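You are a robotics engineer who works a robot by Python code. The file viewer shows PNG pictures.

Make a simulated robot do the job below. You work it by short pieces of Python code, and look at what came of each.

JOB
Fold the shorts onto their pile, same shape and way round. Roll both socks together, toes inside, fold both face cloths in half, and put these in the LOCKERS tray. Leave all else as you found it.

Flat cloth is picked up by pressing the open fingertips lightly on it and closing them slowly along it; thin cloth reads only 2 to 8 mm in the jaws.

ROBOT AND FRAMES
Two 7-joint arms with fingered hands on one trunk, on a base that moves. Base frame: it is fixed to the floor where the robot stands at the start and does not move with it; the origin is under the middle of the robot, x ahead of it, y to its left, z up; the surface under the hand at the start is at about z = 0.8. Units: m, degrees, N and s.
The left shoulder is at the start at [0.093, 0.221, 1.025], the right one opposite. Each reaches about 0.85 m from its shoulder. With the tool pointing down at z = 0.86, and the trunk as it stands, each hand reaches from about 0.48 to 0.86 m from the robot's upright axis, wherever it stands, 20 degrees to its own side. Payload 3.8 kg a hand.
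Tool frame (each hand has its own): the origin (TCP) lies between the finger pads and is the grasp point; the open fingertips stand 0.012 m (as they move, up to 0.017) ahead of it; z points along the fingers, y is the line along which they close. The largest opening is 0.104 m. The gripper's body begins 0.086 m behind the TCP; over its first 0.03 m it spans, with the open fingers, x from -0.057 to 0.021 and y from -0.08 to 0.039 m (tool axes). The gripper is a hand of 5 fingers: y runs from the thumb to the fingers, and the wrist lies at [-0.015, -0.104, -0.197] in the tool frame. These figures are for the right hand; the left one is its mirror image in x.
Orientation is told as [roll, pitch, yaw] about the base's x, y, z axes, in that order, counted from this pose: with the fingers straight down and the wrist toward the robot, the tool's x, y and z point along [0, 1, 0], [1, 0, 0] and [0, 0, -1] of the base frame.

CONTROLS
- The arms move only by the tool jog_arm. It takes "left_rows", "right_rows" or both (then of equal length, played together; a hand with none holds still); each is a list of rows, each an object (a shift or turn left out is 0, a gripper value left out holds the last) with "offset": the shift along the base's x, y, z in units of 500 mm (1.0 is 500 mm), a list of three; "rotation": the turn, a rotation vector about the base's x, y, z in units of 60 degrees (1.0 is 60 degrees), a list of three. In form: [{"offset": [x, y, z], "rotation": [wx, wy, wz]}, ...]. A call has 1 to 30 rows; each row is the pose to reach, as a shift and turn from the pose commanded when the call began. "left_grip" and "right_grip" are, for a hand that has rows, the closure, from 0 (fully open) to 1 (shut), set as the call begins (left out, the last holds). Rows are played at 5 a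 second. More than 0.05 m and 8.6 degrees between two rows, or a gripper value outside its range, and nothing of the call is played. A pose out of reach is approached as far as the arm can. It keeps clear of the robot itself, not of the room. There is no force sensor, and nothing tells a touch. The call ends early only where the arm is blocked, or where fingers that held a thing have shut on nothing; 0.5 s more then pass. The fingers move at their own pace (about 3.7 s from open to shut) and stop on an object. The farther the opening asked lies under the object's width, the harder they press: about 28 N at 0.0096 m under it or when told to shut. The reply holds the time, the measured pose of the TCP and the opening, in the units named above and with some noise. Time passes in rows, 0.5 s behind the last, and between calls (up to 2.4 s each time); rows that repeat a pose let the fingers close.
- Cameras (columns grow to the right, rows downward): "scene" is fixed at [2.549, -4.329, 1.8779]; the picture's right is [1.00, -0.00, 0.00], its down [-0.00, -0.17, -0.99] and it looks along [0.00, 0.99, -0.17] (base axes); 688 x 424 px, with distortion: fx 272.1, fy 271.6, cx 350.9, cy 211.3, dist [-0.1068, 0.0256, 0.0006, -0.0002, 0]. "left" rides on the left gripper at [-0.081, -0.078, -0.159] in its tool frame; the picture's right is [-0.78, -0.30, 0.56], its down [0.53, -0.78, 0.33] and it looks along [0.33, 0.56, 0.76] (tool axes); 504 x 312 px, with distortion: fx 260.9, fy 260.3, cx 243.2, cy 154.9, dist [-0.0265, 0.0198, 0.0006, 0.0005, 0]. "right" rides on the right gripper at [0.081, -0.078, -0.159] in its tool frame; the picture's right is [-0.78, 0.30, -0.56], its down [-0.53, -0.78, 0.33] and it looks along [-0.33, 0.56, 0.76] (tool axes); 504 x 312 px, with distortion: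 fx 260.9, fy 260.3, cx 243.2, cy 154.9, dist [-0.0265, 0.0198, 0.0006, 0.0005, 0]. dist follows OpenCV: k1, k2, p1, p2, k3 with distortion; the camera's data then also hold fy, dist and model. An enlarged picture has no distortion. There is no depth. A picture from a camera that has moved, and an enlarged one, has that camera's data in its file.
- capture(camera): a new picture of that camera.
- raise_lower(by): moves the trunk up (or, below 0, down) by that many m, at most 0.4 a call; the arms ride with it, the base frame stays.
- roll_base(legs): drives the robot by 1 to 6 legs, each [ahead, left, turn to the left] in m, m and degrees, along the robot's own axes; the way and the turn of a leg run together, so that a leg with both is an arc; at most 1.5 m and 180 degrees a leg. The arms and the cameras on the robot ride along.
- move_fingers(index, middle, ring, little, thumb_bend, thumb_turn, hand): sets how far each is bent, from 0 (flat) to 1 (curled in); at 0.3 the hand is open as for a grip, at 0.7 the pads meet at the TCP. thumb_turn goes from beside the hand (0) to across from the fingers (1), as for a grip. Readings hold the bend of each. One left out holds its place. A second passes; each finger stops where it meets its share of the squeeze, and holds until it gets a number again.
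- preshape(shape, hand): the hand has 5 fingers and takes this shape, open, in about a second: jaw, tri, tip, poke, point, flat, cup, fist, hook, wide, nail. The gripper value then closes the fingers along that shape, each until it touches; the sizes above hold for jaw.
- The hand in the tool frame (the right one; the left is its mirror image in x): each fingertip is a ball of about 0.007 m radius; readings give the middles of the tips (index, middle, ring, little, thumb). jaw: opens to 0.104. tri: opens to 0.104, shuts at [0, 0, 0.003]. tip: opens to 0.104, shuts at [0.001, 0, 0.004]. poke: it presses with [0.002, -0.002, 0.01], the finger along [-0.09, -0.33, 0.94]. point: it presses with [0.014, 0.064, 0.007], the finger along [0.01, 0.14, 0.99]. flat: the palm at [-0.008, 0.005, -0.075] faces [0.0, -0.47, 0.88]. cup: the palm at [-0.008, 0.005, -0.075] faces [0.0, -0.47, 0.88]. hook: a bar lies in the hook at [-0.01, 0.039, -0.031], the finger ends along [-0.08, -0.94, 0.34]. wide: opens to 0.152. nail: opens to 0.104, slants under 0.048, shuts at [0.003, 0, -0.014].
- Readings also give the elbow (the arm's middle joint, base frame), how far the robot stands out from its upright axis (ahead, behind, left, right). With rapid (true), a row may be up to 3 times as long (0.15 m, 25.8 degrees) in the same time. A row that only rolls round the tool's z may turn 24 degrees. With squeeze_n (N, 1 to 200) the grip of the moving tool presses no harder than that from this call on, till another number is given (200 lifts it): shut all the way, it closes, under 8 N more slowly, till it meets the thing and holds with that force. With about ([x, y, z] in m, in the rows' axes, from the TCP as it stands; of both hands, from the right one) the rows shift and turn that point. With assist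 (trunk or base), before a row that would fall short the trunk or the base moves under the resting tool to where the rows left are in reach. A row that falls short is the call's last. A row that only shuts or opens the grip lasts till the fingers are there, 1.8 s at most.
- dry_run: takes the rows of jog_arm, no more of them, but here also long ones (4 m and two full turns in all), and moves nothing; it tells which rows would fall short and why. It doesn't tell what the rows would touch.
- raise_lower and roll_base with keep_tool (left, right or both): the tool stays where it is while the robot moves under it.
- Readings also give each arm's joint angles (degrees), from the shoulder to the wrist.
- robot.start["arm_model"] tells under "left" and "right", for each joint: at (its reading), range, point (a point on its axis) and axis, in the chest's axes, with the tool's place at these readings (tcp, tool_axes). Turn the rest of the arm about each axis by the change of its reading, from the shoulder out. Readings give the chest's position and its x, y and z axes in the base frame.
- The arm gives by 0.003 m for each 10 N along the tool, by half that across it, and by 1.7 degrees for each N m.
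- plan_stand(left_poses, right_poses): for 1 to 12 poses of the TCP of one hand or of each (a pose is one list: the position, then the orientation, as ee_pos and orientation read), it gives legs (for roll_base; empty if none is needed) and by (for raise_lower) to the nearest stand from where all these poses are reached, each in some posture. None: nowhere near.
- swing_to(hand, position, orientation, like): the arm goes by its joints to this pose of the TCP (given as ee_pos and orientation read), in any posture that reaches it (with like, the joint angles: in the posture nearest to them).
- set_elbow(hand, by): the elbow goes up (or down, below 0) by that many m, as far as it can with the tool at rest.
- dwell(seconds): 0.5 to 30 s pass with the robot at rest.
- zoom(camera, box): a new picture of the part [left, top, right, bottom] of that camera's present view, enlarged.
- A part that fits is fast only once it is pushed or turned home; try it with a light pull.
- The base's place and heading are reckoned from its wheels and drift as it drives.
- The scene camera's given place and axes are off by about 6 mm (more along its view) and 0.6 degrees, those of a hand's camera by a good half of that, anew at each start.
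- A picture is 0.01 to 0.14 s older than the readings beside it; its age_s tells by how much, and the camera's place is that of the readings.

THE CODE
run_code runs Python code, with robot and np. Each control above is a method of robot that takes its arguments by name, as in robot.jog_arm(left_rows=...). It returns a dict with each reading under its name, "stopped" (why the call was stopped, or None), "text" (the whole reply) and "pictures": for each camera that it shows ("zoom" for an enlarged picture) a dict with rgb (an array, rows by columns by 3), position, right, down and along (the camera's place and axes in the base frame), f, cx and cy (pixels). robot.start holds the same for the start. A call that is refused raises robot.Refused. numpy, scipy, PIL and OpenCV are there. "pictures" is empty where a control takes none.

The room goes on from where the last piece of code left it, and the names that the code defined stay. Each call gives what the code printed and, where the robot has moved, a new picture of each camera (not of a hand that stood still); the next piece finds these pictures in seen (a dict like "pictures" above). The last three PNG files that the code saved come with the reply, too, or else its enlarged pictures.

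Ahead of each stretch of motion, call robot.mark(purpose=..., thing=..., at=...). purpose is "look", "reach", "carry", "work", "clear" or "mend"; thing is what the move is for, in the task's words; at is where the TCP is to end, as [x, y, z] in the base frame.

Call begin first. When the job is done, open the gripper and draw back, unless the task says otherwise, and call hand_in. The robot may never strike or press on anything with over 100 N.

Request:
begin()

```text
The code runs in /workdir/runs/start0.
t: 0.0
left_ee_pos: [0.4798, 0.384, 1.0023]
left_orientation: [-0.1, 0.4, -0.2]
left_width: 0.1037
left_shape: jaw
left_bend: [0.3, 0.3, 0.3, 0.3, 0.3, 0.97]
left_fingertips: [[-0.0059, 0.0576, 0.0032], [0.0117, 0.0587, 0.0036], [0.0275, 0.0603, 0.0006], [0.0433, 0.057, -0.0188], [0.0, -0.0591, 0.0015]]
left_joint angles: [48.4, 75.7, 7.8, 116.4, 78.4, -98.4, 23.9]
left_elbow: [0.1542, 0.505, 0.9819]
right_ee_pos: [0.5958, -0.0561, 1.0029]
right_orientation: [0.5, 0.1, -0.3]
right_width: 0.1037
right_shape: jaw
right_bend: [0.3, 0.3, 0.3, 0.3, 0.3, 0.97]
right_fingertips: [[0.0066, 0.0581, 0.003], [-0.0107, 0.0592, 0.0037], [-0.0286, 0.059, 0.0002], [-0.0432, 0.0567, -0.0185], [-0.0003, -0.0592, 0.0014]]
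right_joint angles: [114.2, 29.9, -69.9, 95.9, 65.2, -96.2, 60.6]
right_elbow: [0.356, -0.343, 1.0691]
trunk travel left (down, up): [-0.119, 0.337]
robot x, y, heading: [-0.0038, 0.0023, 0.1]
stands out: [0.67, 0.32, 0.58, 0.42]
chest position: [0.055, 0.0, 1.0367]
chest axes: [[0.9565, -0.0001, -0.2918], [0.0001, 1.0, -0.0001], [0.2918, 0.0001, 0.9565]]
at 0 s; pictures: scene, right, left
```

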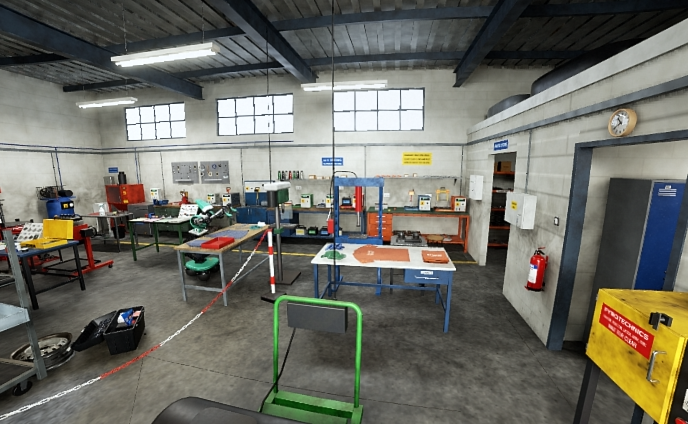

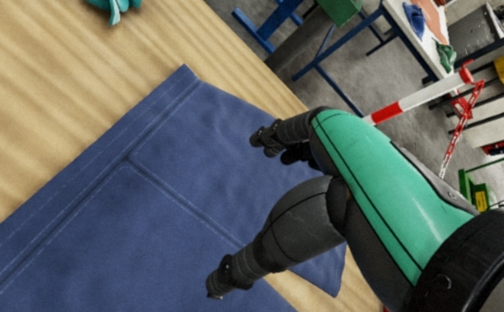

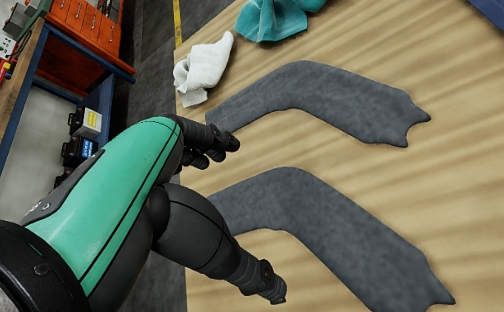

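```python
from PIL import Image
import cv2
print(robot.start.keys())
for k,v in robot.start['pictures'].items():
    print(k,{a:(b if a!='rgb' else b.shape) for a,b in v.items()})
print(robot.start['arm_model'])
r=robot.zoom(camera='scene',box=[160,180,300,300])
r2=robot.zoom(camera='scene',box=[300,220,470,320])
```

```text
dict_keys(['stopped', 'text', 't', 'left_ee_pos', 'left_orientation', 'left_width', 'left_shape', 'left_bend', 'left_fingertips', 'left_joint angles', 'left_elbow', 'right_ee_pos', 'right_orientation', 'right_width', 'right_shape', 'right_bend', 'right_fingertips', 'right_joint angles', 'right_elbow', 'trunk travel left (down, up)', 'robot x, y, heading', 'stands out', 'chest position', 'chest axes', 'pictures', 'arm_model'])
scene {'position': array([ 2.549 , -4.329 ,  1.8779]), 'right': array([ 1.    , -0.0033,  0.    ]), 'down': array([-6.000e-04, -1.684e-01, -9.857e-01]), 'along': array([ 0.0032,  0.9857, -0.1684]), 'f': 272.1, 'cx': 350.9, 'cy': 211.3, 'fy': 271.6, 'dist': array([-0.1068,  0.0256,  0.0006, -0.0002,  0.    ]), 'model': 'radial', 'age_s': 0.076, 'rgb': (424, 688, 3)}
right {'position': array([0.5186, 0.0238, 1.1635]), 'right': array([ 0.2945, -0.7822,  0.549 ]), 'down': array([-0.7802, -0.5285, -0.3345]), 'along': array([ 0.5519, -0.3298, -0.7659]), 'f': 260.9, 'cx': 243.2, 'cy': 154.9, 'fy': 260.3, 'dist': array([-0.0265,  0.0198,  0.0006,  0.0005,  0.    ]), 'model': 'radial', 'age_s': 0.079, 'rgb': (312, 504, 3)}
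left {'position': array([0.4011, 0.3042, 1.162 ]), 'right': array([-0.3023, -0.7765, -0.5529]), 'down': array([-0.7778,  0.5362, -0.3278]), 'along': array([ 0.551 ,  0.3309, -0.7661]), 'f': 260.9, 'cx': 243.2, 'cy': 154.9, 'fy': 260.3, 'dist': array([-0.0265,  0.0198,  0.0006,  0.0005,  0.    ]), 'model': 'radial', 'age_s': 0.087, 'rgb': (312, 504, 3)}
{'left': {'at': [48.45, 75.66, 7.78, 116.41, 78.41, -98.4, 23.86], 'range': [[-66.0, 170.0], [-23.0, 147.0], [-147.0, 147.0], [2.0, 144.0], [-164.0, 164.0], [-115.0, 115.0], [-172.0, 172.0]], 'point': [[0.0396, 0.152, 0.0002], [0.0396, 0.221, 0.0002], [0.0558, 0.3059, -0.0142], [0.1103, 0.5049, -0.0232], [0.1664, 0.4889, 0.0689], [0.2596, 0.3995, 0.2507], [0.3039, 0.3993, 0.218]], 'axis': [[0.0, -1.0, -0.0001], [0.663, 0.0, 0.7486], [-0.1854, -0.9688, 0.1642], [0.8083, -0.2454, -0.5352], [-0.418, 0.401, -0.8152], [-0.2437, -0.9139, -0.3246], [-0.8047, 0.0038, 0.5936]], 'slides': [False, False, False, False, False, False, False], 'tcp': [0.416, 0.3837, 0.0915], 'tool_axes': [[0.0039, 1.0, -0.0011], [0.9584, -0.0034, 0.2854], [0.2854, -0.0022, -0.9584]]}, 'right': {'at': [114.24, 29.88, -69.9, 95.87, 65.19, -96.21, 60.58], 'range': [[-66.0, 170.0], [-23.0, 147.0], [-147.0, 147.0], [2.0, 144.0], [-164.0, 164.0], [-115.0, 115.0], [-172.0, 172.0]], 'point': [[0.0396, -0.1522, 0.0002], [0.0396, -0.2212, 0.0002], [0.1089, -0.2648, 0.0314], [0.2789, -0.3426, 0.1191], [0.3243, -0.2644, 0.1801], [0.3696, -0.0724, 0.2842], [0.414, -0.0722, 0.2517]], 'axis': [[0.0, -1.0, -0.0001], [0.4109, 0.0001, -0.9117], [0.7905, -0.4982, 0.3562], [-0.5419, -0.298, 0.7858], [0.203, 0.8609, 0.4665], [0.5128, -0.4993, 0.6983], [0.8073, 0.0038, -0.5901]], 'slides': [False, False, False, False, False, False, False], 'tcp': [0.5267, -0.0563, 0.1258], 'tool_axes':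 [[0.0024, 0.9999, 0.0098], [0.9571, -0.0051, 0.2896], [0.2896, 0.0087, -0.9571]]}}
at 0 s; pictures: 002_zoom.png, 003_zoom.png
```

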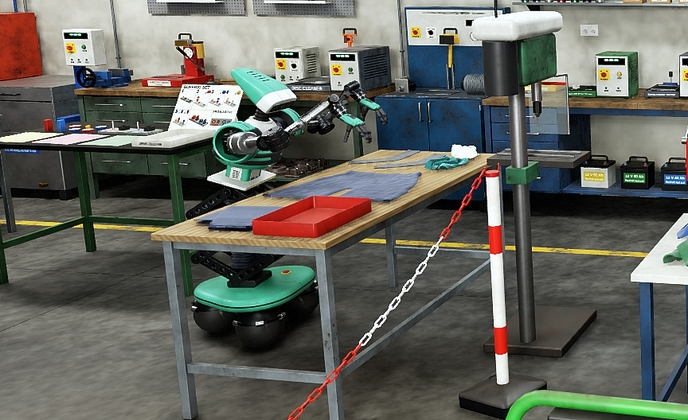

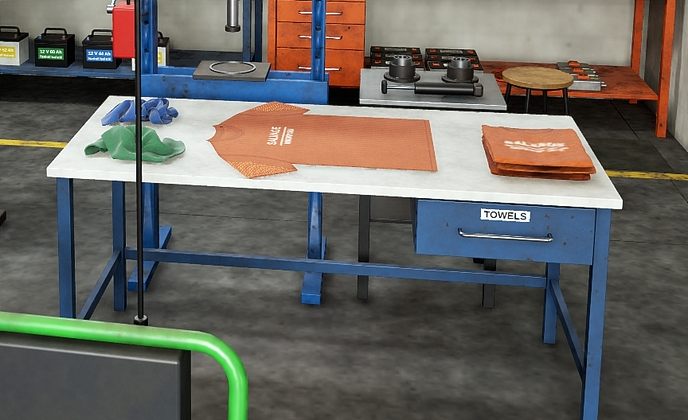

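```python
r=robot.zoom(camera='scene',box=[185,220,260,260])
r=robot.zoom(camera='scene',box=[190,228,240,255])
r=robot.zoom(camera='scene',box=[215,215,265,242])
```

```text
at 0 s; pictures: 004_zoom.png, 005_zoom.png, 006_zoom.png
```

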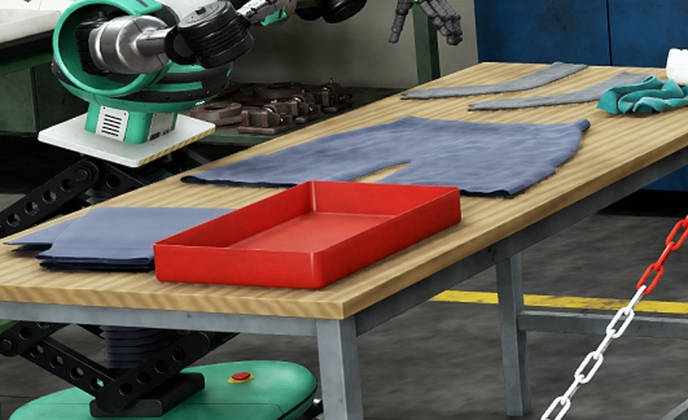

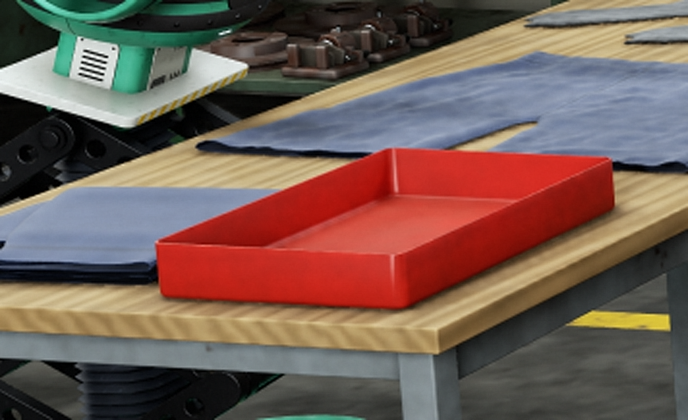

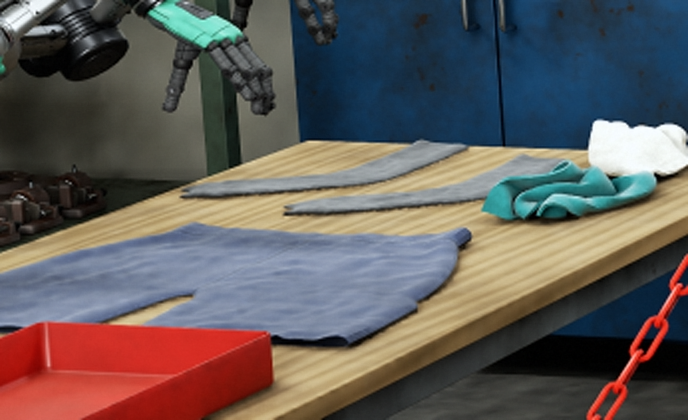

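```python
import numpy as np, cv2
from PIL import Image, ImageDraw
from scipy.spatial.transform import Rotation as Rot
def proj(c,P):
    P=np.asarray(P,float); d=P-np.array(c['position'])
    x=d@np.array(c['right']); y=d@np.array(c['down']); z=d@np.array(c['along'])
    zz=np.where(z>1e-4,z,np.nan)
    x=x/zz;y=y/zz
    k=c.get('dist',None)
    if k is not None and len(k):
        r2=x*x+y*y
        r2=np.where(r2<3.0,r2,np.nan)
        s=1+k[0]*r2+k[1]*r2**2+k[4]*r2**3
        x,y=x*s+2*k[2]*x*y+k[3]*(r2+2*x*x), y*s+k[2]*(r2+2*y*y)+2*k[3]*x*y
    return np.stack([c['cx']+c['f']*x,c['cy']+c.get('fy',c['f'])*y],-1)
def ray(c,u,v):
    K=np.array([[c['f'],0,c['cx']],[0,c.get('fy',c['f']),c['cy']],[0,0,1.]])
    k=c.get('dist',None)
    k=np.zeros(5) if k is None else np.array(k,float)
    p=cv2.undistortPoints(np.array([[[u,v]]],float),K,k)[0,0]
    d=p[0]*np.array(c['right'])+p[1]*np.array(c['down'])+np.array(c['along'])
    return d/np.linalg.norm(d)
def bp(c,u,v,z=0.8):
    d=ray(c,u,v);o=np.array(c['position']);return o+d*(z-o[2])/d[2]
def ortho(c,x0,x1,y0,y1,z=0.8,res=0.001,grid=0.05,name=None):
    # picture: up=+x, left=+y
    xs=np.arange(x1,x0,-res);ys=np.arange(y1,y0,-res)
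    X,Y=np.meshgrid(xs,ys,indexing='ij')
    uv=proj(c,np.stack([X,Y,np.full_like(X,z)],-1))
    uv=np.nan_to_num(uv,nan=-100).astype(np.float32)
    im=cv2.remap(np.ascontiguousarray(c['rgb']),uv[...,0],uv[...,1],cv2.INTER_CUBIC)
    if grid:
        ov=im.copy()
        for x in np.arange(np.ceil(x0/grid)*grid,x1,grid):
            r=int(round((x1-x)/res));cv2.line(ov,(0,r),(im.shape[1],r),(255,255,0),1)
        for y in np.arange(np.ceil(y0/grid)*grid,y1,grid):
            r=int(round((y1-y)/res));cv2.line(ov,(r,0),(r,im.shape[0]),(255,255,0),1)
        im=cv2.addWeighted(ov,0.3,im,0.7,0)
        for x in np.arange(np.ceil(x0/grid)*grid,x1,grid):
            r=int(round((x1-x)/res));cv2.putText(im,'%.2f'%x,(2,r-2),0,0.38,(255,255,255),1)
        for y in np.arange(np.ceil(y0/grid)*grid,y1,grid):
            r=int(round((y1-y)/res));cv2.putText(im,'%.2f'%y,(r-14,12),0,0.35,(255,255,255),1)
    if name: Image.fromarray(im).save(name)
    return im
S=robot.start['pictures']
zs=robot.zoom(camera='scene',box=[172,205,282,273])['pictures']['zoom']
print({a:(b if a!='rgb' else b.shape) for a,b in zs.items()})
ortho(zs,0.2,1.2,-1.2,0.9,res=0.002,grid=0.1,name='a.png')
ortho(S['left'],0.3,1.2,-0.1,0.9,name='b.png')
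ortho(S['right'],0.3,1.2,-0.7,0.4,name='c.png')
```

```text
{'position': array([ 2.549 , -4.329 ,  1.8779]), 'right': array([ 1.    , -0.0033,  0.    ]), 'down': array([-6.000e-04, -1.684e-01, -9.857e-01]), 'along': array([ 0.0032,  0.9857, -0.1684]), 'f': 1576.8, 'cx': 1090.1, 'cy': 41.5, 'age_s': 0.076, 'rgb': (420, 688, 3)}
at 0 s; pictures: a.png, b.png, c.png
```

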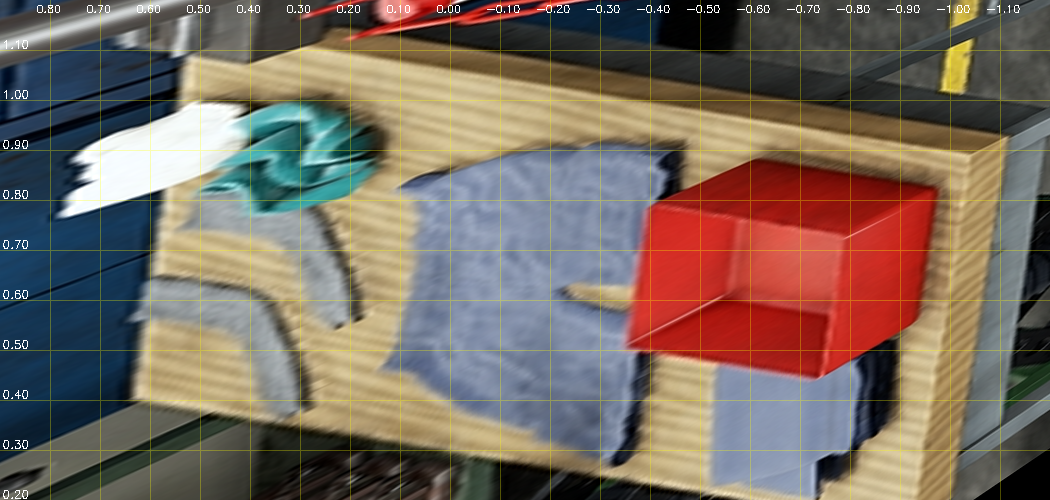

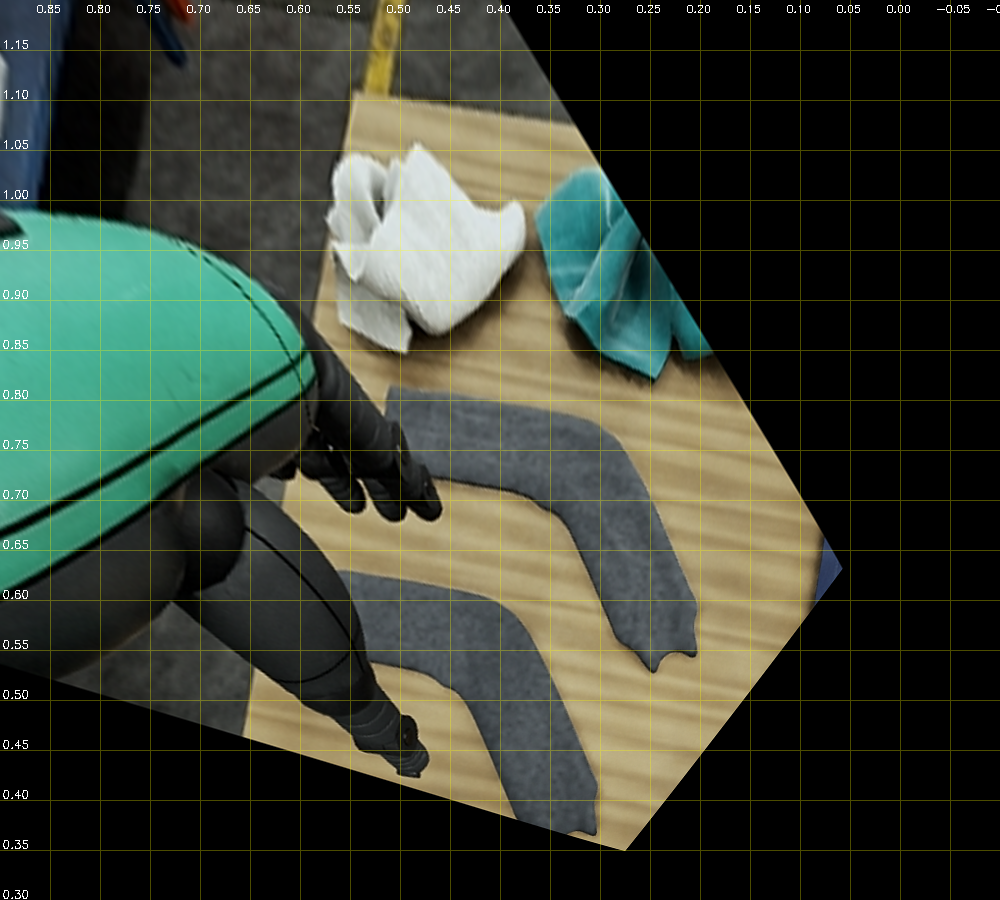

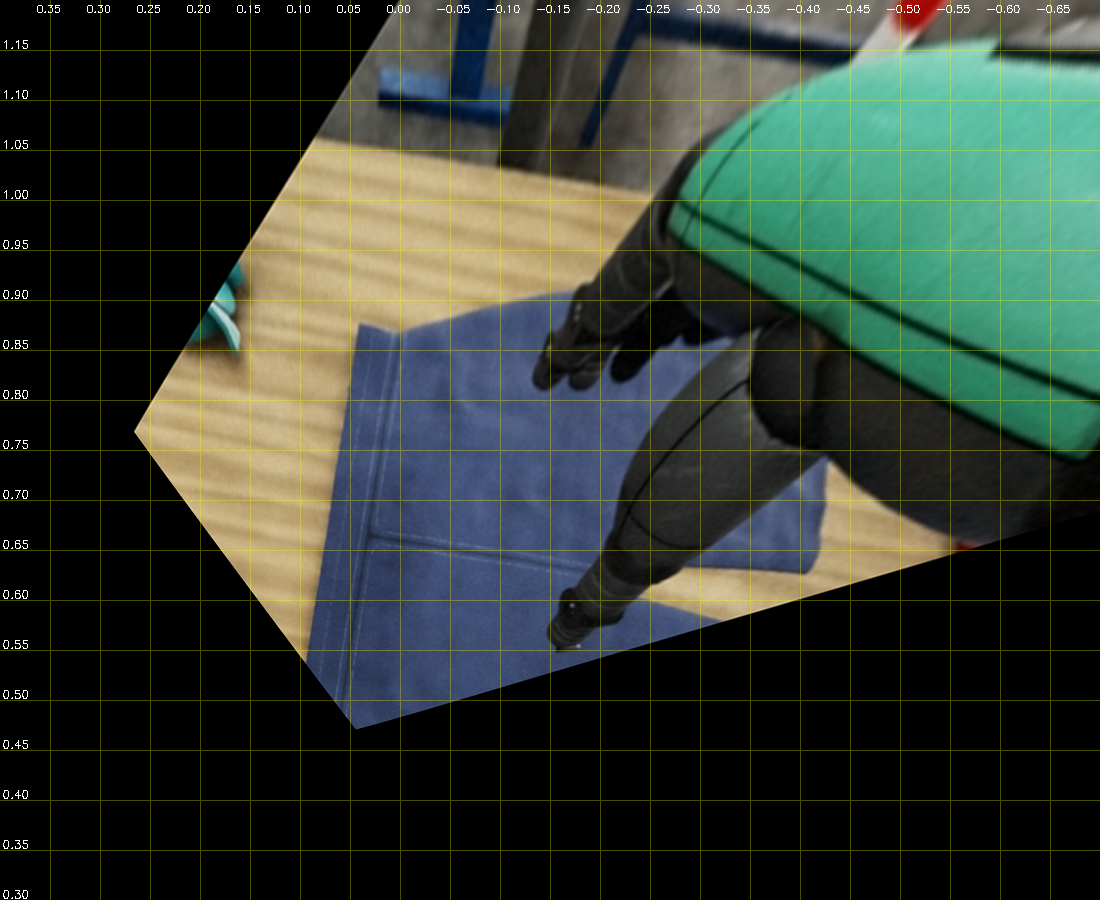

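```python
r=robot.zoom(camera='left',box=[330,60,460,160])
r=robot.zoom(camera='left',box=[160,0,340,120])
r=robot.zoom(camera='left',box=[190,140,480,312])
```

```text
at 0 s; pictures: 008_zoom.png, 009_zoom.png, 010_zoom.png
```

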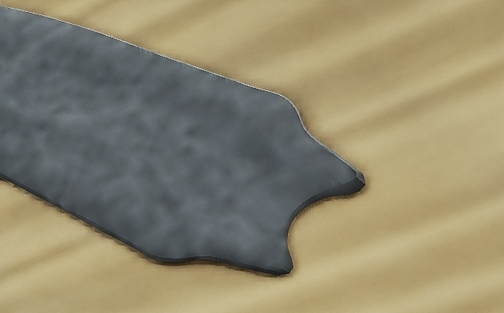

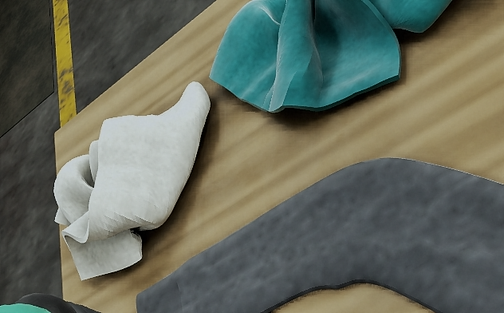

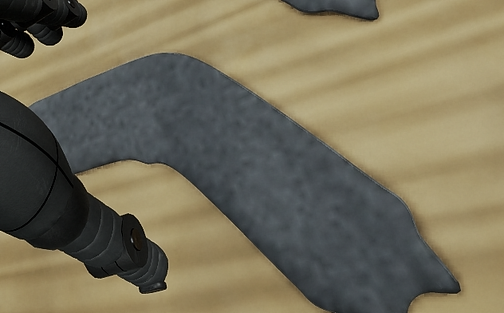

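```python
r=robot.zoom(camera='scene',box=[110,185,225,255])
r=robot.zoom(camera='scene',box=[165,230,280,310])
r=robot.zoom(camera='scene',box=[180,232,215,254])
```

```text
at 0 s; pictures: 011_zoom.png, 012_zoom.png, 013_zoom.png
```

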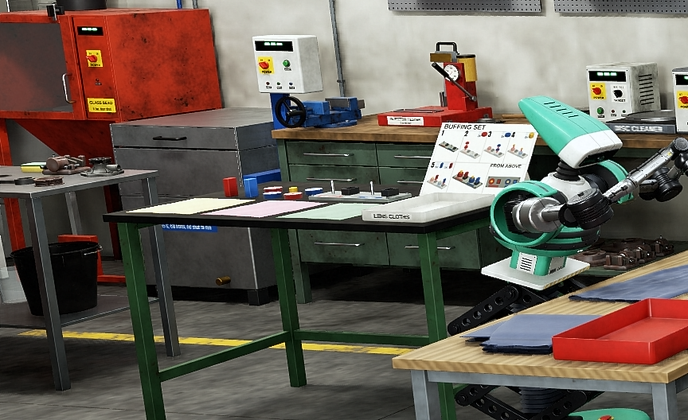

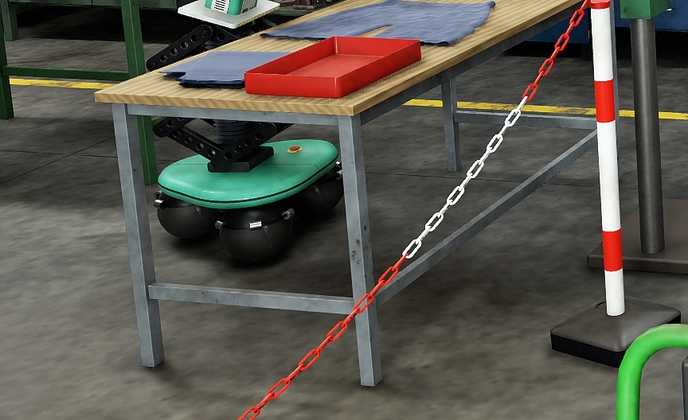

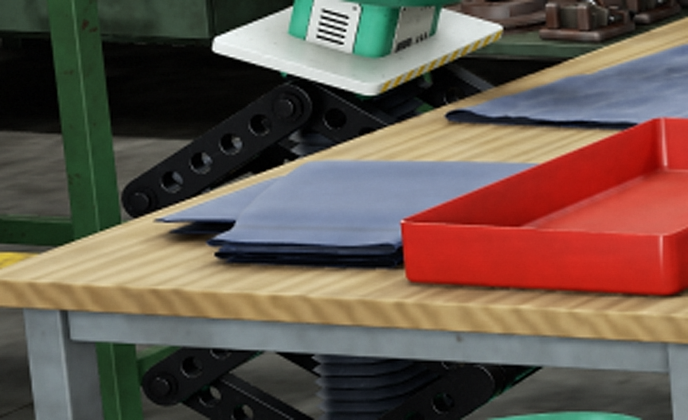

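```python
AM=robot.start['arm_model']
R0=np.array([[0,1,0],[1,0,0],[0,0,-1.]]).T
def ori2R(o): return Rot.from_euler('xyz',o,degrees=True).as_matrix()@R0
def R2ori(R): return Rot.from_matrix(R@R0.T).as_euler('xyz',degrees=True)
def fk(hand,q,st,full=False):
    m=AM[hand]; R=np.eye(3); t=np.zeros(3); pts=[];axs=[]
    for i in range(7):
        a=np.array(m['axis'][i]);a=a/np.linalg.norm(a);p=np.array(m['point'][i])
        pts.append(R@p+t);axs.append(R@a)
        Ri=Rot.from_rotvec(a*np.radians(q[i]-m['at'][i])).as_matrix()
        t=R@(p-Ri@p)+t;R=R@Ri
    C=np.array(st['chest axes']).T;c=np.array(st['chest position'])
    P=C@(R@np.array(m['tcp'])+t)+c; T=C@R@np.array(m['tool_axes']).T
    if full: return P,T,np.array([C@p+c for p in pts]),np.array([C@a for a in axs])
    return P,T
def ik(hand,P,R,st,q0,it=80):
    q=np.array(q0,float);rg=np.array(AM[hand]['range'])
    for k in range(it):
        p,T,pts,ax=fk(hand,q,st,True)
        e=np.r_[P-p,0.25*Rot.from_matrix(R@T.T).as_rotvec()]
        if np.linalg.norm(e)<5e-4: break
        J=np.vstack([np.cross(ax,p-pts).T,0.25*ax.T])
        free=np.ones(7,bool)
        for _ in range(3):
            Jf=J*free
            dq=np.degrees(Jf.T@np.linalg.solve(Jf@Jf.T+1e-4*np.eye(6),e))
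            bad=((q<=rg[:,0]+2.01)&(dq<0))|((q>=rg[:,1]-2.01)&(dq>0))
            if not bad.any():break
            free&=~bad
        dq*=min(1,15/max(1e-9,np.abs(dq).max()))
        q=np.clip(q+dq,rg[:,0]+2,rg[:,1]-2)
    return q,np.linalg.norm(e)
st=robot.start
print(fk('right',st['right_joint angles'],st), ori2R(st['right_orientation']))
for ori in ([0,0,0],[0,-20,0],[0,-35,0],[0,20,0],[0,0,45],[0,0,90],[0,-25,90],[0,0,-45]):
    print(ori)
    for y in (0.2,0.0,-0.2,-0.4,-0.6):
        s='';q=st['right_joint angles']
        for x in np.arange(0.25,1.051,0.05):
            qq,e=ik('right',np.array([x,y,0.815]),ori2R(ori),st,st['right_joint angles'],50)
            s+=('%3d '%round(x*100) if e<2e-3 else '  . ')
        print('%5.1f'%y,s)
```

```text
(array([ 0.59539609, -0.05634527,  1.00299226]), array([[ 0.00525175,  0.9999694 , -0.00288518],
       [ 0.99989834, -0.00515727,  0.00885658],
       [ 0.00885149, -0.00288693, -0.99996827]])) [[ 0.00525099  0.99998477 -0.00169955]
 [ 0.99994814 -0.00523596  0.00873555]
 [ 0.00872652 -0.00174533 -0.9999604 ]]
[0, 0, 0]
  0.2   .  30  35  40  45  50  55  60   .   .   .   .   .   .   .   .   . 
  0.0   .   .   .  40  45  50  55  60  65  70  75   .   .   .   .   .   . 
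 -0.2   .   .   .   .   .  50  55  60  65  70  75  80   .   .   .   .   . 
 -0.4   .   .   .  40  45  50  55  60  65  70  75   .   .   .   .   .   . 
 -0.6  25  30  35  40  45  50  55  60  65   .   .   .   .   .   .   .   . 
[0, -20, 0]
  0.2   .   .  35  40  45  50  55  60  65  70   .   .   .   .   .   .   . 
  0.0   .   .   .   .  45  50  55  60  65  70  75  80   .   .   .   .   . 
 -0.2   .   .   .   .   .   .  55  60  65  70  75  80  85   .   .   .   . 
 -0.4   .   .   .   .  45  50  55  60  65  70  75  80   .   .   .   .   . 
 -0.6   .  30  35  40  45  50  55  60  65  70   .   .   .   .   .   .   . 
[0, -35, 0]
  0.2   .   .   .   .  45  50  55  60  65  70   .   .   .   .   .   .   . 
  0.0   .   .   .   .  45  50  55  60  65  70  75  80  85   .   .   .   . 
 -0.2   .   .   .   .   .   .  55  60  65  70  75  80  85  90   .   .   . 
 -0.4   .   .   .   .  45  50  55  60  65  70  75  80  85   .   .   .   . 
 -0.6   .   .  35  40  45  50  55  60  65  70  75   .   .   .   .   .   . 
[0, 20, 0]
  0.2  25  30  35  40  45  50  55   .   .   .   .   .   .   .   .   .   . 
  0.0   .  30  35  40  45  50  55  60  65  70   .   .   .   .   .   .   . 
 -0.2   .   .   .  40  45  50  55  60  65  70   .   .   .   .   .   .   . 
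 -0.4   .  30  35  40  45  50  55  60  65  70   .   .   .   .   .   .   . 
 -0.6  25  30  35  40  45  50  55  60   .   .   .   .   .   .   .   .   . 
[0, 0, 45]
  0.2  25  30  35  40  45  50  55  60  65   .   .   .   .   .   .   .   . 
  0.0   .   .   .  40  45  50  55  60  65  70  75   .   .   .   .   .   . 
 -0.2   .   .   .   .  45  50  55  60  65  70  75   .   .   .   .   .   . 
 -0.4   .  30  35  40  45  50  55  60  65  70   .   .   .   .   .   .   . 
 -0.6  25  30  35  40  45  50  55   .   .   .   .   .   .   .   .   .   . 
[0, 0, 90]
  0.2  25  30  35  40  45  50  55  60   .   .   .   .   .   .   .   .   . 
  0.0   .   .  35  40  45  50  55  60  65   .   .   .   .   .   .   .   . 
 -0.2   .   .  35  40  45  50  55  60  65   .   .   .   .   .   .   .   . 
 -0.4  25  30  35  40  45  50  55  60   .   .   .   .   .   .   .   .   . 
 -0.6  25  30  35  40  45   .   .   .   .   .   .   .   .   .   .   .   . 
[0, -25, 90]
  0.2  25  30  35  40  45  50  55  60   .   .   .   .   .   .   .   .   . 
  0.0   .   .  35  40  45  50  55  60  65   .   .   .   .   .   .   .   . 
 -0.2   .  30  35  40  45  50  55  60  65   .   .   .   .   .   .   .   . 
 -0.4  25  30  35  40  45  50  55   .   .   .   .   .   .   .   .   .   . 
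 -0.6   .   .   .   .   .   .   .   .   .   .   .   .   .   .   .   .   . 
[0, 0, -45]
  0.2   .   .   .   .   .   .   .   .   .   .   .   .   .   .   .   .   . 
  0.0  25  30  35  40  45  50  55  60  65  70   .   .   .   .   .   .   . 
 -0.2   .   .   .   .  45  50  55  60  65  70  75   .   .   .   .   .   . 
 -0.4   .   .   .   .  45  50  55  60  65  70  75   .   .   .   .   .   . 
 -0.6   .  30  35  40  45  50  55  60  65  70   .   .   .   .   .   .   .
at 0 s; pictures: none, as the robot has not moved
```

```python
z=robot.zoom(camera='scene',box=[180,205,250,295])['pictures']['zoom']
im=z['rgb'].copy()
for y in (-0.12,):
  for x in np.arange(-0.3,0.31,0.1):
    for h in (0.5,0.6,0.7,0.8,0.9):
        u,v=proj(z,[x,y,h]);cv2.circle(im,(int(u),int(v)),1,(255,0,0) if abs(x)>1e-3 else (0,255,0),-1)
Image.fromarray(cv2.resize(im,None,fx=2,fy=2,interpolation=cv2.INTER_CUBIC)).save('a.png')
print(robot.plan_stand(left_poses=[[0.86,0.03,0.815,0,0,-8]],right_poses=[[0.87,-0.44,0.815,0,0,-8]]))
print(robot.plan_stand(left_poses=[[0.86,0.03,0.815,0,0,-8],[0.46,0.09,0.815,0,0,-8]],right_poses=[[0.87,-0.44,0.815,0,0,-8],[0.3,-0.33,0.815,0,0,-8]]))
print(robot.dry_run(right_rows=[{'offset':[0.56,-0.3,-0.37]}])['text'])
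```

```text
{'stopped': None, 'text': 'legs: [[0.15, -0.15, 0.0]]\nby: 0.0', 'legs': [[0.15, -0.15, 0.0]], 'by': 0.0, 'pictures': {}}
{'stopped': None, 'text': 'legs: None\nby: None', 'legs': None, 'by': None, 'pictures': {}}
right hand would fall short: row 1 (row 1: the arm is stretched; short by 0.074 m and 0.0 degrees; no clear posture reaches the last pose from here; it does with the base 0.1 m ahead and 0.0 to the left; with assist the robot looks for a place from which the rows are in reach)
right fingertips at the last pose, as now bent (base frame): [[0.933, -0.2, 0.815], [0.934, -0.217, 0.814], [0.934, -0.235, 0.818], [0.932, -0.25, 0.837], [0.816, -0.206, 0.816]]
at 0 s; pictures: scene, a.png
```

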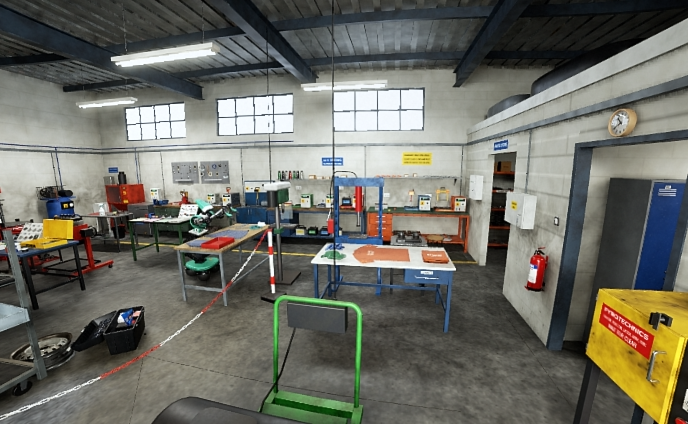

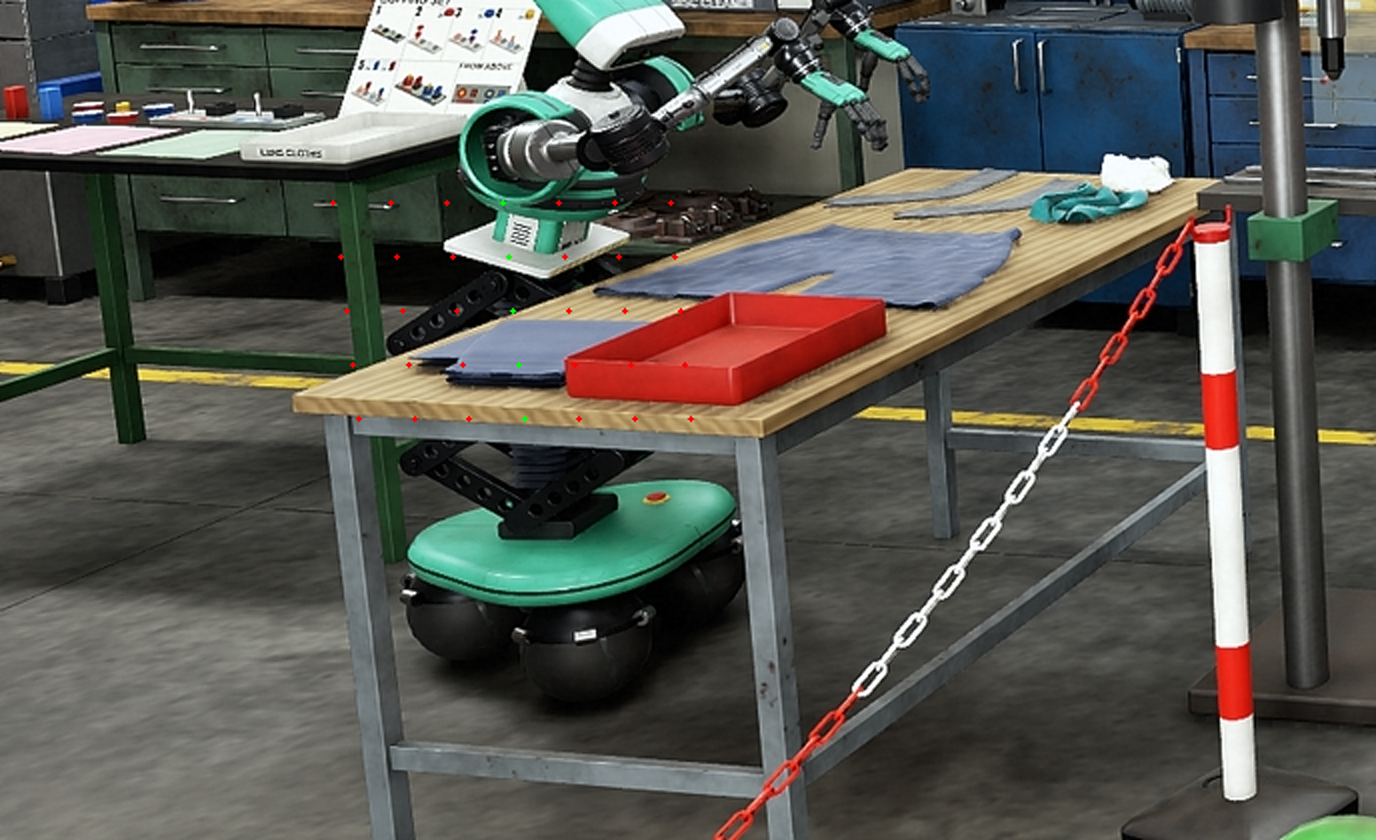

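```python
from scipy.spatial.transform import Slerp
from scipy.interpolate import PchipInterpolator, CubicSpline
TH=-8.0
def Rz(a): return Rot.from_euler('z',a,degrees=True).as_matrix()
def Tb(u,v,z=0.8): return Rz(TH)@np.array([u,v,z],float)
def Tt(p): return Rz(-TH)@np.array(p,float)
def Ob(r=0,p=0,y=0): return Rz(TH)@ori2R([r,p,y])
def Ot(R): return R2ori(Rz(-TH)@R)
def tcam(c):
    d=dict(c)
    for k in ('position','right','down','along'): d[k]=Rz(-TH)@np.array(c[k])
    return d
last=robot.start
cmd={h:(np.array(last[h+'_ee_pos']),ori2R(last[h+'_orientation'])) for h in ('left','right')}
def sync(r=None,hands=('left','right')):
    r=r or last
    for h in hands: cmd[h]=(np.array(r[h+'_ee_pos']),ori2R(r[h+'_orientation']))
def rep(r,hands=('left','right')):
    s='t=%.1f stop=%s'%(r['t'],r['stopped'])
    for h in hands:
        if h+'_ee_pos' in r:
            s+='\n  %s uvz=%s ori=%s w=%.4f d=%s q=%s'%(h,np.round(Tt(r[h+'_ee_pos']),4),np.round(Ot(ori2R(r[h+'_orientation'])),1),r[h+'_width'],np.round(1000*Tt(np.array(r[h+'_ee_pos'])-cmd[h][0]),1),np.round(r[h+'_joint angles']).astype(int))
    b=r['robot x, y, heading'];s+='\n  base uv=%s head=%.1f chest=%s'%(np.round(Tt([b[0],b[1],0])[:2],3),b[2]-TH,np.round(Tt(r['chest position']),3))
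    print(s)
def upd(r):
    global last
    d=dict(last);d.update(r);last=d;return d
def mkrows(h,poses):
    P0,Rr=cmd[h]
    return [{'offset':((P-P0)/0.5).tolist(),'rotation':(np.degrees(Rot.from_matrix(R@Rr.T).as_rotvec())/60).tolist()} for P,R in poses]
def play(L=None,R=None,lg=None,rg=None,quiet=False,**kw):
    n=max(len(L or []),len(R or []))
    if L: L=list(L)+[L[-1]]*(n-len(L))
    if R: R=list(R)+[R[-1]]*(n-len(R))
    k=int(np.ceil(n/30));b=np.linspace(0,n,k+1).round().astype(int)
    for i,j in zip(b[:-1],b[1:]):
        a=dict(kw)
        if L:
            a['left_rows']=mkrows('left',L[i:j])
            if lg is not None and i==0:a['left_grip']=lg
        if R:
            a['right_rows']=mkrows('right',R[i:j])
            if rg is not None and i==0:a['right_grip']=rg
        r=upd(robot.jog_arm(**a))
        if L: cmd['left']=L[j-1]
        if R: cmd['right']=R[j-1]
        if r['stopped']:
            print('STOP',r['text']);break
    if not quiet: rep(r,[h for h,x in (('left',L),('right',R)) if x])
    return r
def curve(h,wps,n=None,v=0.04,w=7.0,start=None,ease=True):
    # smooth path through waypoints (P,R), from the commanded pose
    W=[start or cmd[h]]+list(wps)
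    P=np.array([a for a,b in W]);Rs=Rot.from_matrix(np.array([b for a,b in W]))
    d=np.array([max(np.linalg.norm(P[i+1]-P[i])/v,np.degrees((Rs[i+1]*Rs[i].inv()).magnitude())/w,1e-3) for i in range(len(W)-1)])
    s=np.r_[0,np.cumsum(d)]
    f=PchipInterpolator(s,P) if len(W)>2 else (lambda t:P[0]+np.outer(t/s[-1],P[1]-P[0]))
    sl=Slerp(s,Rs)
    m=n or max(1,int(np.ceil(s[-1]*(1.15 if ease else 1))))
    while True:
        t=np.arange(0,m+1)/m
        if ease and m>3: t=t-0.5*np.sin(2*np.pi*t)/(2*np.pi)*0.6
        t=np.clip(t*s[-1],0,s[-1]);PP=f(t);RR=sl(t)
        if np.linalg.norm(np.diff(PP,axis=0),axis=1).max()<0.049 and np.degrees((RR[1:]*RR[:-1].inv()).magnitude()).max()<8.4: break
        m+=1
    return [(PP[i],RR[i].as_matrix()) for i in range(1,m+1)]
def both(wl,wr,n=None,**kw):
    n=n or max(len(curve('left',wl,**kw)),len(curve('right',wr,**kw)))
    n=max(len(curve('left',wl,n=n,**kw)),len(curve('right',wr,n=n,**kw)))
    return curve('left',wl,n=n,**kw),curve('right',wr,n=n,**kw)
def PT(u,v,z,r=0,p=0,y=0): return (Tb(u,v,z),Ob(r,p,y))
def dry(L=None,R=None):
    a={}
    def sub(x): 
        if len(x)<=30:return x
        return [x[i] for i in np.linspace(0,len(x)-1,30).round().astype(int)]
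    if L:a['left_rows']=mkrows('left',sub(L))
    if R:a['right_rows']=mkrows('right',sub(R))
    print(robot.dry_run(**a)['text'])
def camat(h,P,R):
    sg=1 if h=='right' else -1
    c=dict(S[h]);P0=np.array(robot.start[h+'_ee_pos']);Rr=ori2R(robot.start[h+'_orientation'])
    c['position']=P+R@Rr.T@(S[h]['position']-P0)
    for k in('right','down','along'):c[k]=R@Rr.T@S[h][k]
    return c
def tortho(c,u0,u1,v0,v1,**kw): return ortho(tcam(c),u0,u1,v0,v1,**kw)
def tbp(c,px,py,z=0.8): return bp(tcam(c),px,py,z)
hm={'right':np.array([[248,132],[322,105],[400,135],[504,215],[504,312],[385,312],[345,245],[260,280],[205,298],[208,270],[290,185],[300,170],[260,160]]),
    'left':np.array([[242,140],[175,112],[100,140],[0,215],[0,312],[100,312],[150,250],[225,280],[288,305],[285,278],[205,195],[180,172],[225,163]])}
def predict(h,P,R,name='a.png',src=None):
    c=camat(h,P,R);src=src or zs
    uu,vv=np.meshgrid(np.arange(504),np.arange(312))
    d=((uu-c['cx'])/c['f'])[...,None]*c['right']+((vv-c['cy'])/c['f'])[...,None]*c['down']+c['along']
    t=(0.8-c['position'][2])/np.minimum(d[...,2],-1e-3)
    uv=np.nan_to_num(proj(src,c['position']+d*t[...,None]),nan=-9).astype(np.float32)
    im=cv2.remap(np.ascontiguousarray(src['rgb']),uv[...,0],uv[...,1],cv2.INTER_LINEAR)
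    cv2.fillPoly(im,[hm[h]],(0,90,70))
    if name:Image.fromarray(im).save(name)
    return im
cands=[((0.32,-0.56,1.15),[0,0,-35]),((0.35,-0.56,1.2),[0,12,-30]),((0.30,-0.62,1.2),[0,0,-20]),((0.35,-0.62,1.2),[-10,10,-10])]
ims=[]
for p,o in cands:
    ims.append(predict('right',np.array(p),ori2R(o),None));dry(R=curve('right',[(np.array(p),ori2R(o))]))
Image.fromarray(np.vstack([np.hstack(ims[:2]),np.hstack(ims[2:])])).save('a.png')
```

```text
right hand would fall short: row 13, 14, 15, 16, 17, 18 (row 13: joint 1, 6 at its end (1 is at the shoulder); short by 0.013 m and 1.0 degrees; another posture of the arm reaches the last pose; with assist the robot looks for a place from which the rows are in reach)
right fingertips at the last pose, as now bent (base frame): [[0.371, -0.588, 1.147], [0.362, -0.603, 1.146], [0.352, -0.617, 1.15], [0.342, -0.628, 1.169], [0.271, -0.526, 1.148]]
right hand would fall short: row 13, 14, 15, 16, 17, 18 (row 13: joint 1, 6 at its end (1 is at the shoulder); short by 0.03 m and 2.0 degrees; another posture of the arm reaches the last pose; with assist the robot looks for a place from which the rows are in reach)
right fingertips at the last pose, as now bent (base frame): [[0.401, -0.583, 1.185], [0.393, -0.598, 1.184], [0.386, -0.613, 1.188], [0.38, -0.627, 1.207], [0.299, -0.531, 1.211]]
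right hand would fall short: row 14, 15, 16, 17, 18, 19, 20 (row 14: joint 1, 6 at its end (1 is at the shoulder); short by 0.01 m and 0.0 degrees; another posture of the arm reaches the last pose; with assist the robot looks for a place from which the rows are in reach)
right fingertips at the last pose, as now bent (base frame): [[0.356, -0.634, 1.197], [0.351, -0.651, 1.196], [0.345, -0.667, 1.2], [0.338, -0.68, 1.219], [0.244, -0.6, 1.198]]
right hand would fall short: row 14, 15, 16, 17, 18, 19 (row 14: joint 1, 6 at its end (1 is at the shoulder); short by 0.019 m and 1.0 degrees; another posture of the arm reaches the last pose; with assist the robot looks for a place from which the rows are in reach)
right fingertips at the last pose, as now bent (base frame): [[0.406, -0.625, 1.186], [0.404, -0.641, 1.188], [0.403, -0.658, 1.195], [0.403, -0.669, 1.216], [0.292, -0.61, 1.209]]
at 0 s; pictures: scene, a.png
```

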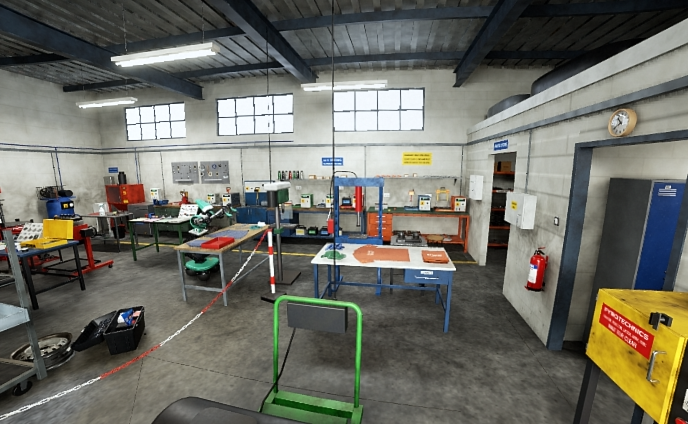

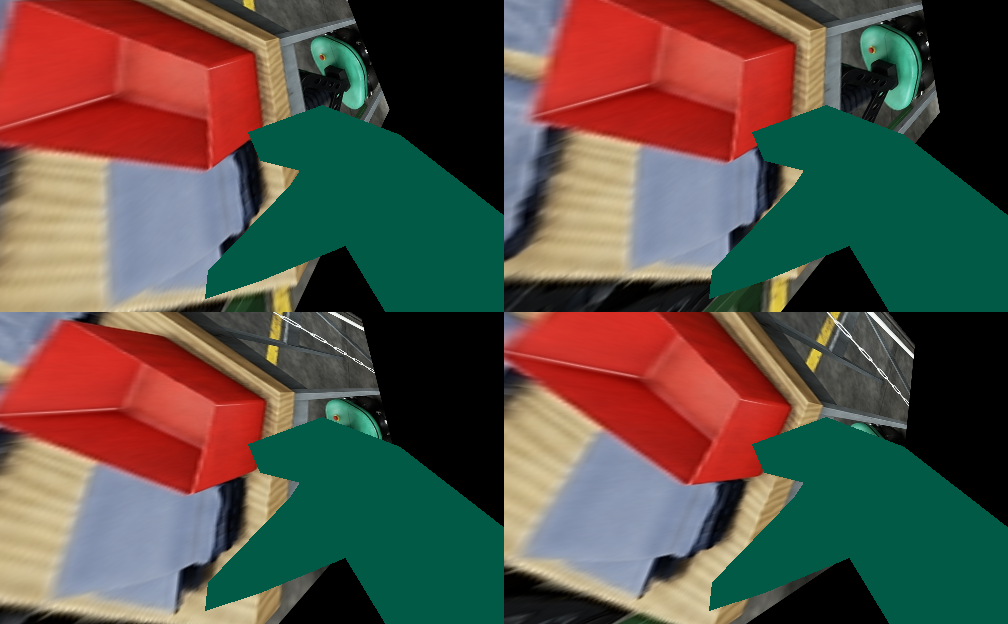

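```python
cands=[((0.36,-0.58,1.10),[-15,0,-35]),((0.34,-0.60,1.10),[-12,0,-40]),((0.36,-0.60,1.14),[-20,0,-30]),((0.36,-0.64,1.10),[-10,0,-35])]
ims=[]
for p,o in cands:
    ims.append(predict('right',np.array(p),ori2R(o),None));dry(R=curve('right',[(np.array(p),ori2R(o))]))
Image.fromarray(np.vstack([np.hstack(ims[:2]),np.hstack(ims[2:])])).save('a.png')
```

```text
right hand would fall short: row 14, 15, 16, 17 (row 14: joint 1, 6 at its end (1 is at the shoulder); short by 0.028 m and 2.0 degrees; another posture of the arm reaches the last pose; with assist the robot looks for a place from which the rows are in reach)
right fingertips at the last pose, as now bent (base frame): [[0.41, -0.609, 1.096], [0.401, -0.624, 1.099], [0.392, -0.636, 1.108], [0.385, -0.643, 1.13], [0.311, -0.547, 1.099]]
every row is in reach
right fingertips at the last pose, as now bent (base frame): [[0.387, -0.633, 1.096], [0.377, -0.647, 1.099], [0.367, -0.659, 1.106], [0.359, -0.666, 1.128], [0.294, -0.563, 1.099]]
right hand would fall short: row 14, 15, 16, 17, 18 (row 14: joint 1, 6 at its end (1 is at the shoulder); short by 0.021 m and 1.0 degrees; another posture of the arm reaches the last pose; with assist the robot looks for a place from which the rows are in reach)
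right fingertips at the last pose, as now bent (base frame): [[0.412, -0.625, 1.136], [0.405, -0.64, 1.14], [0.398, -0.652, 1.15], [0.392, -0.658, 1.173], [0.308, -0.571, 1.139]]
every row is in reach
right fingertips at the last pose, as now bent (base frame): [[0.41, -0.669, 1.096], [0.401, -0.683, 1.098], [0.392, -0.697, 1.105], [0.384, -0.705, 1.127], [0.311, -0.607, 1.098]]
at 0 s; pictures: scene, a.png
```

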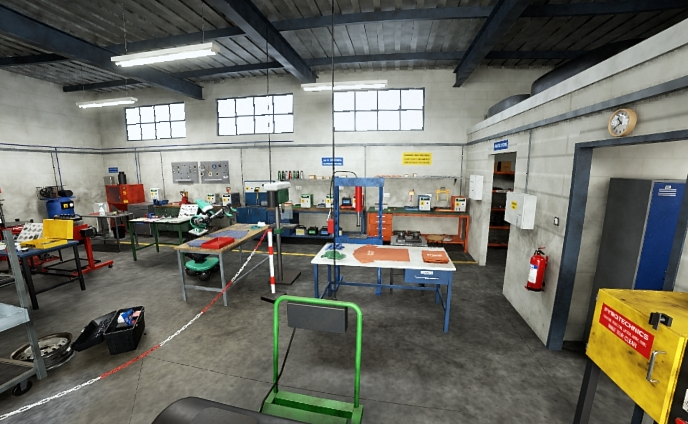

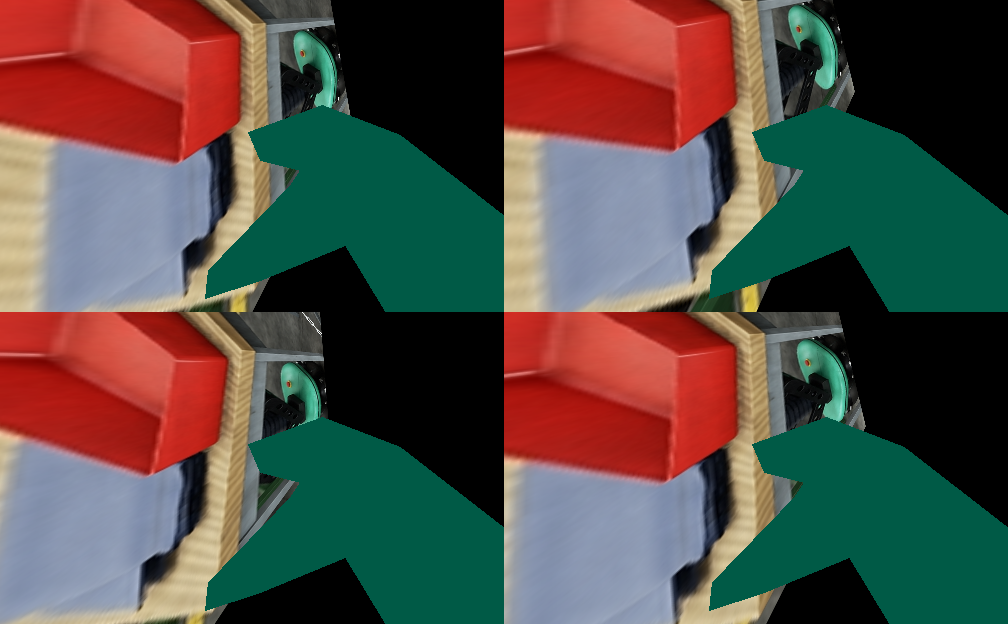

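```python
tgt=(np.array([0.325,-0.61,1.10]),ori2R([-11,0,-39]))
pth=curve('right',[tgt])
dry(R=pth)
robot.mark(purpose='look',thing='pile of shorts and LOCKERS tray',at=tgt[0].tolist())
k=int(len(pth)*0.62)
r=play(R=pth[:k]);print(r['pictures'].keys());c_mid=robot.capture(camera='right')['pictures']['right']
r=play(R=pth[k:]);c_pile=robot.capture(camera='right')['pictures']['right']
tortho(c_mid,0.25,1.05,-0.7,0.1,name='a.png')
tortho(c_pile,0.25,1.05,-1.0,-0.25,name='b.png')
```

```text
every row is in reach
right fingertips at the last pose, as now bent (base frame): [[0.373, -0.642, 1.096], [0.363, -0.656, 1.099], [0.353, -0.669, 1.106], [0.345, -0.676, 1.127], [0.279, -0.573, 1.098]]
t=2.9 stop=None
  right uvz=[ 0.4748 -0.3491  1.065 ] ori=[ -6.8   1.1 -17.2] w=0.1037 d=[-0.4 -0.3 -0.2] q=[ 117   86  -54  119   78 -113   45]
  base uv=[-0.004  0.002] head=8.1 chest=[0.055 0.008 1.037]
dict_keys([])
t=4.8 stop=None
  right uvz=[ 0.4066 -0.5593  1.0997] ori=[-11.    0.2 -31. ] w=0.1037 d=[-0.1 -0.4 -0.3] q=[ 121  101  -51  101   65 -114   17]
  base uv=[-0.004  0.002] head=8.1 chest=[0.054 0.008 1.037]
at 5 s; pictures: scene, right, a.png, b.png
```

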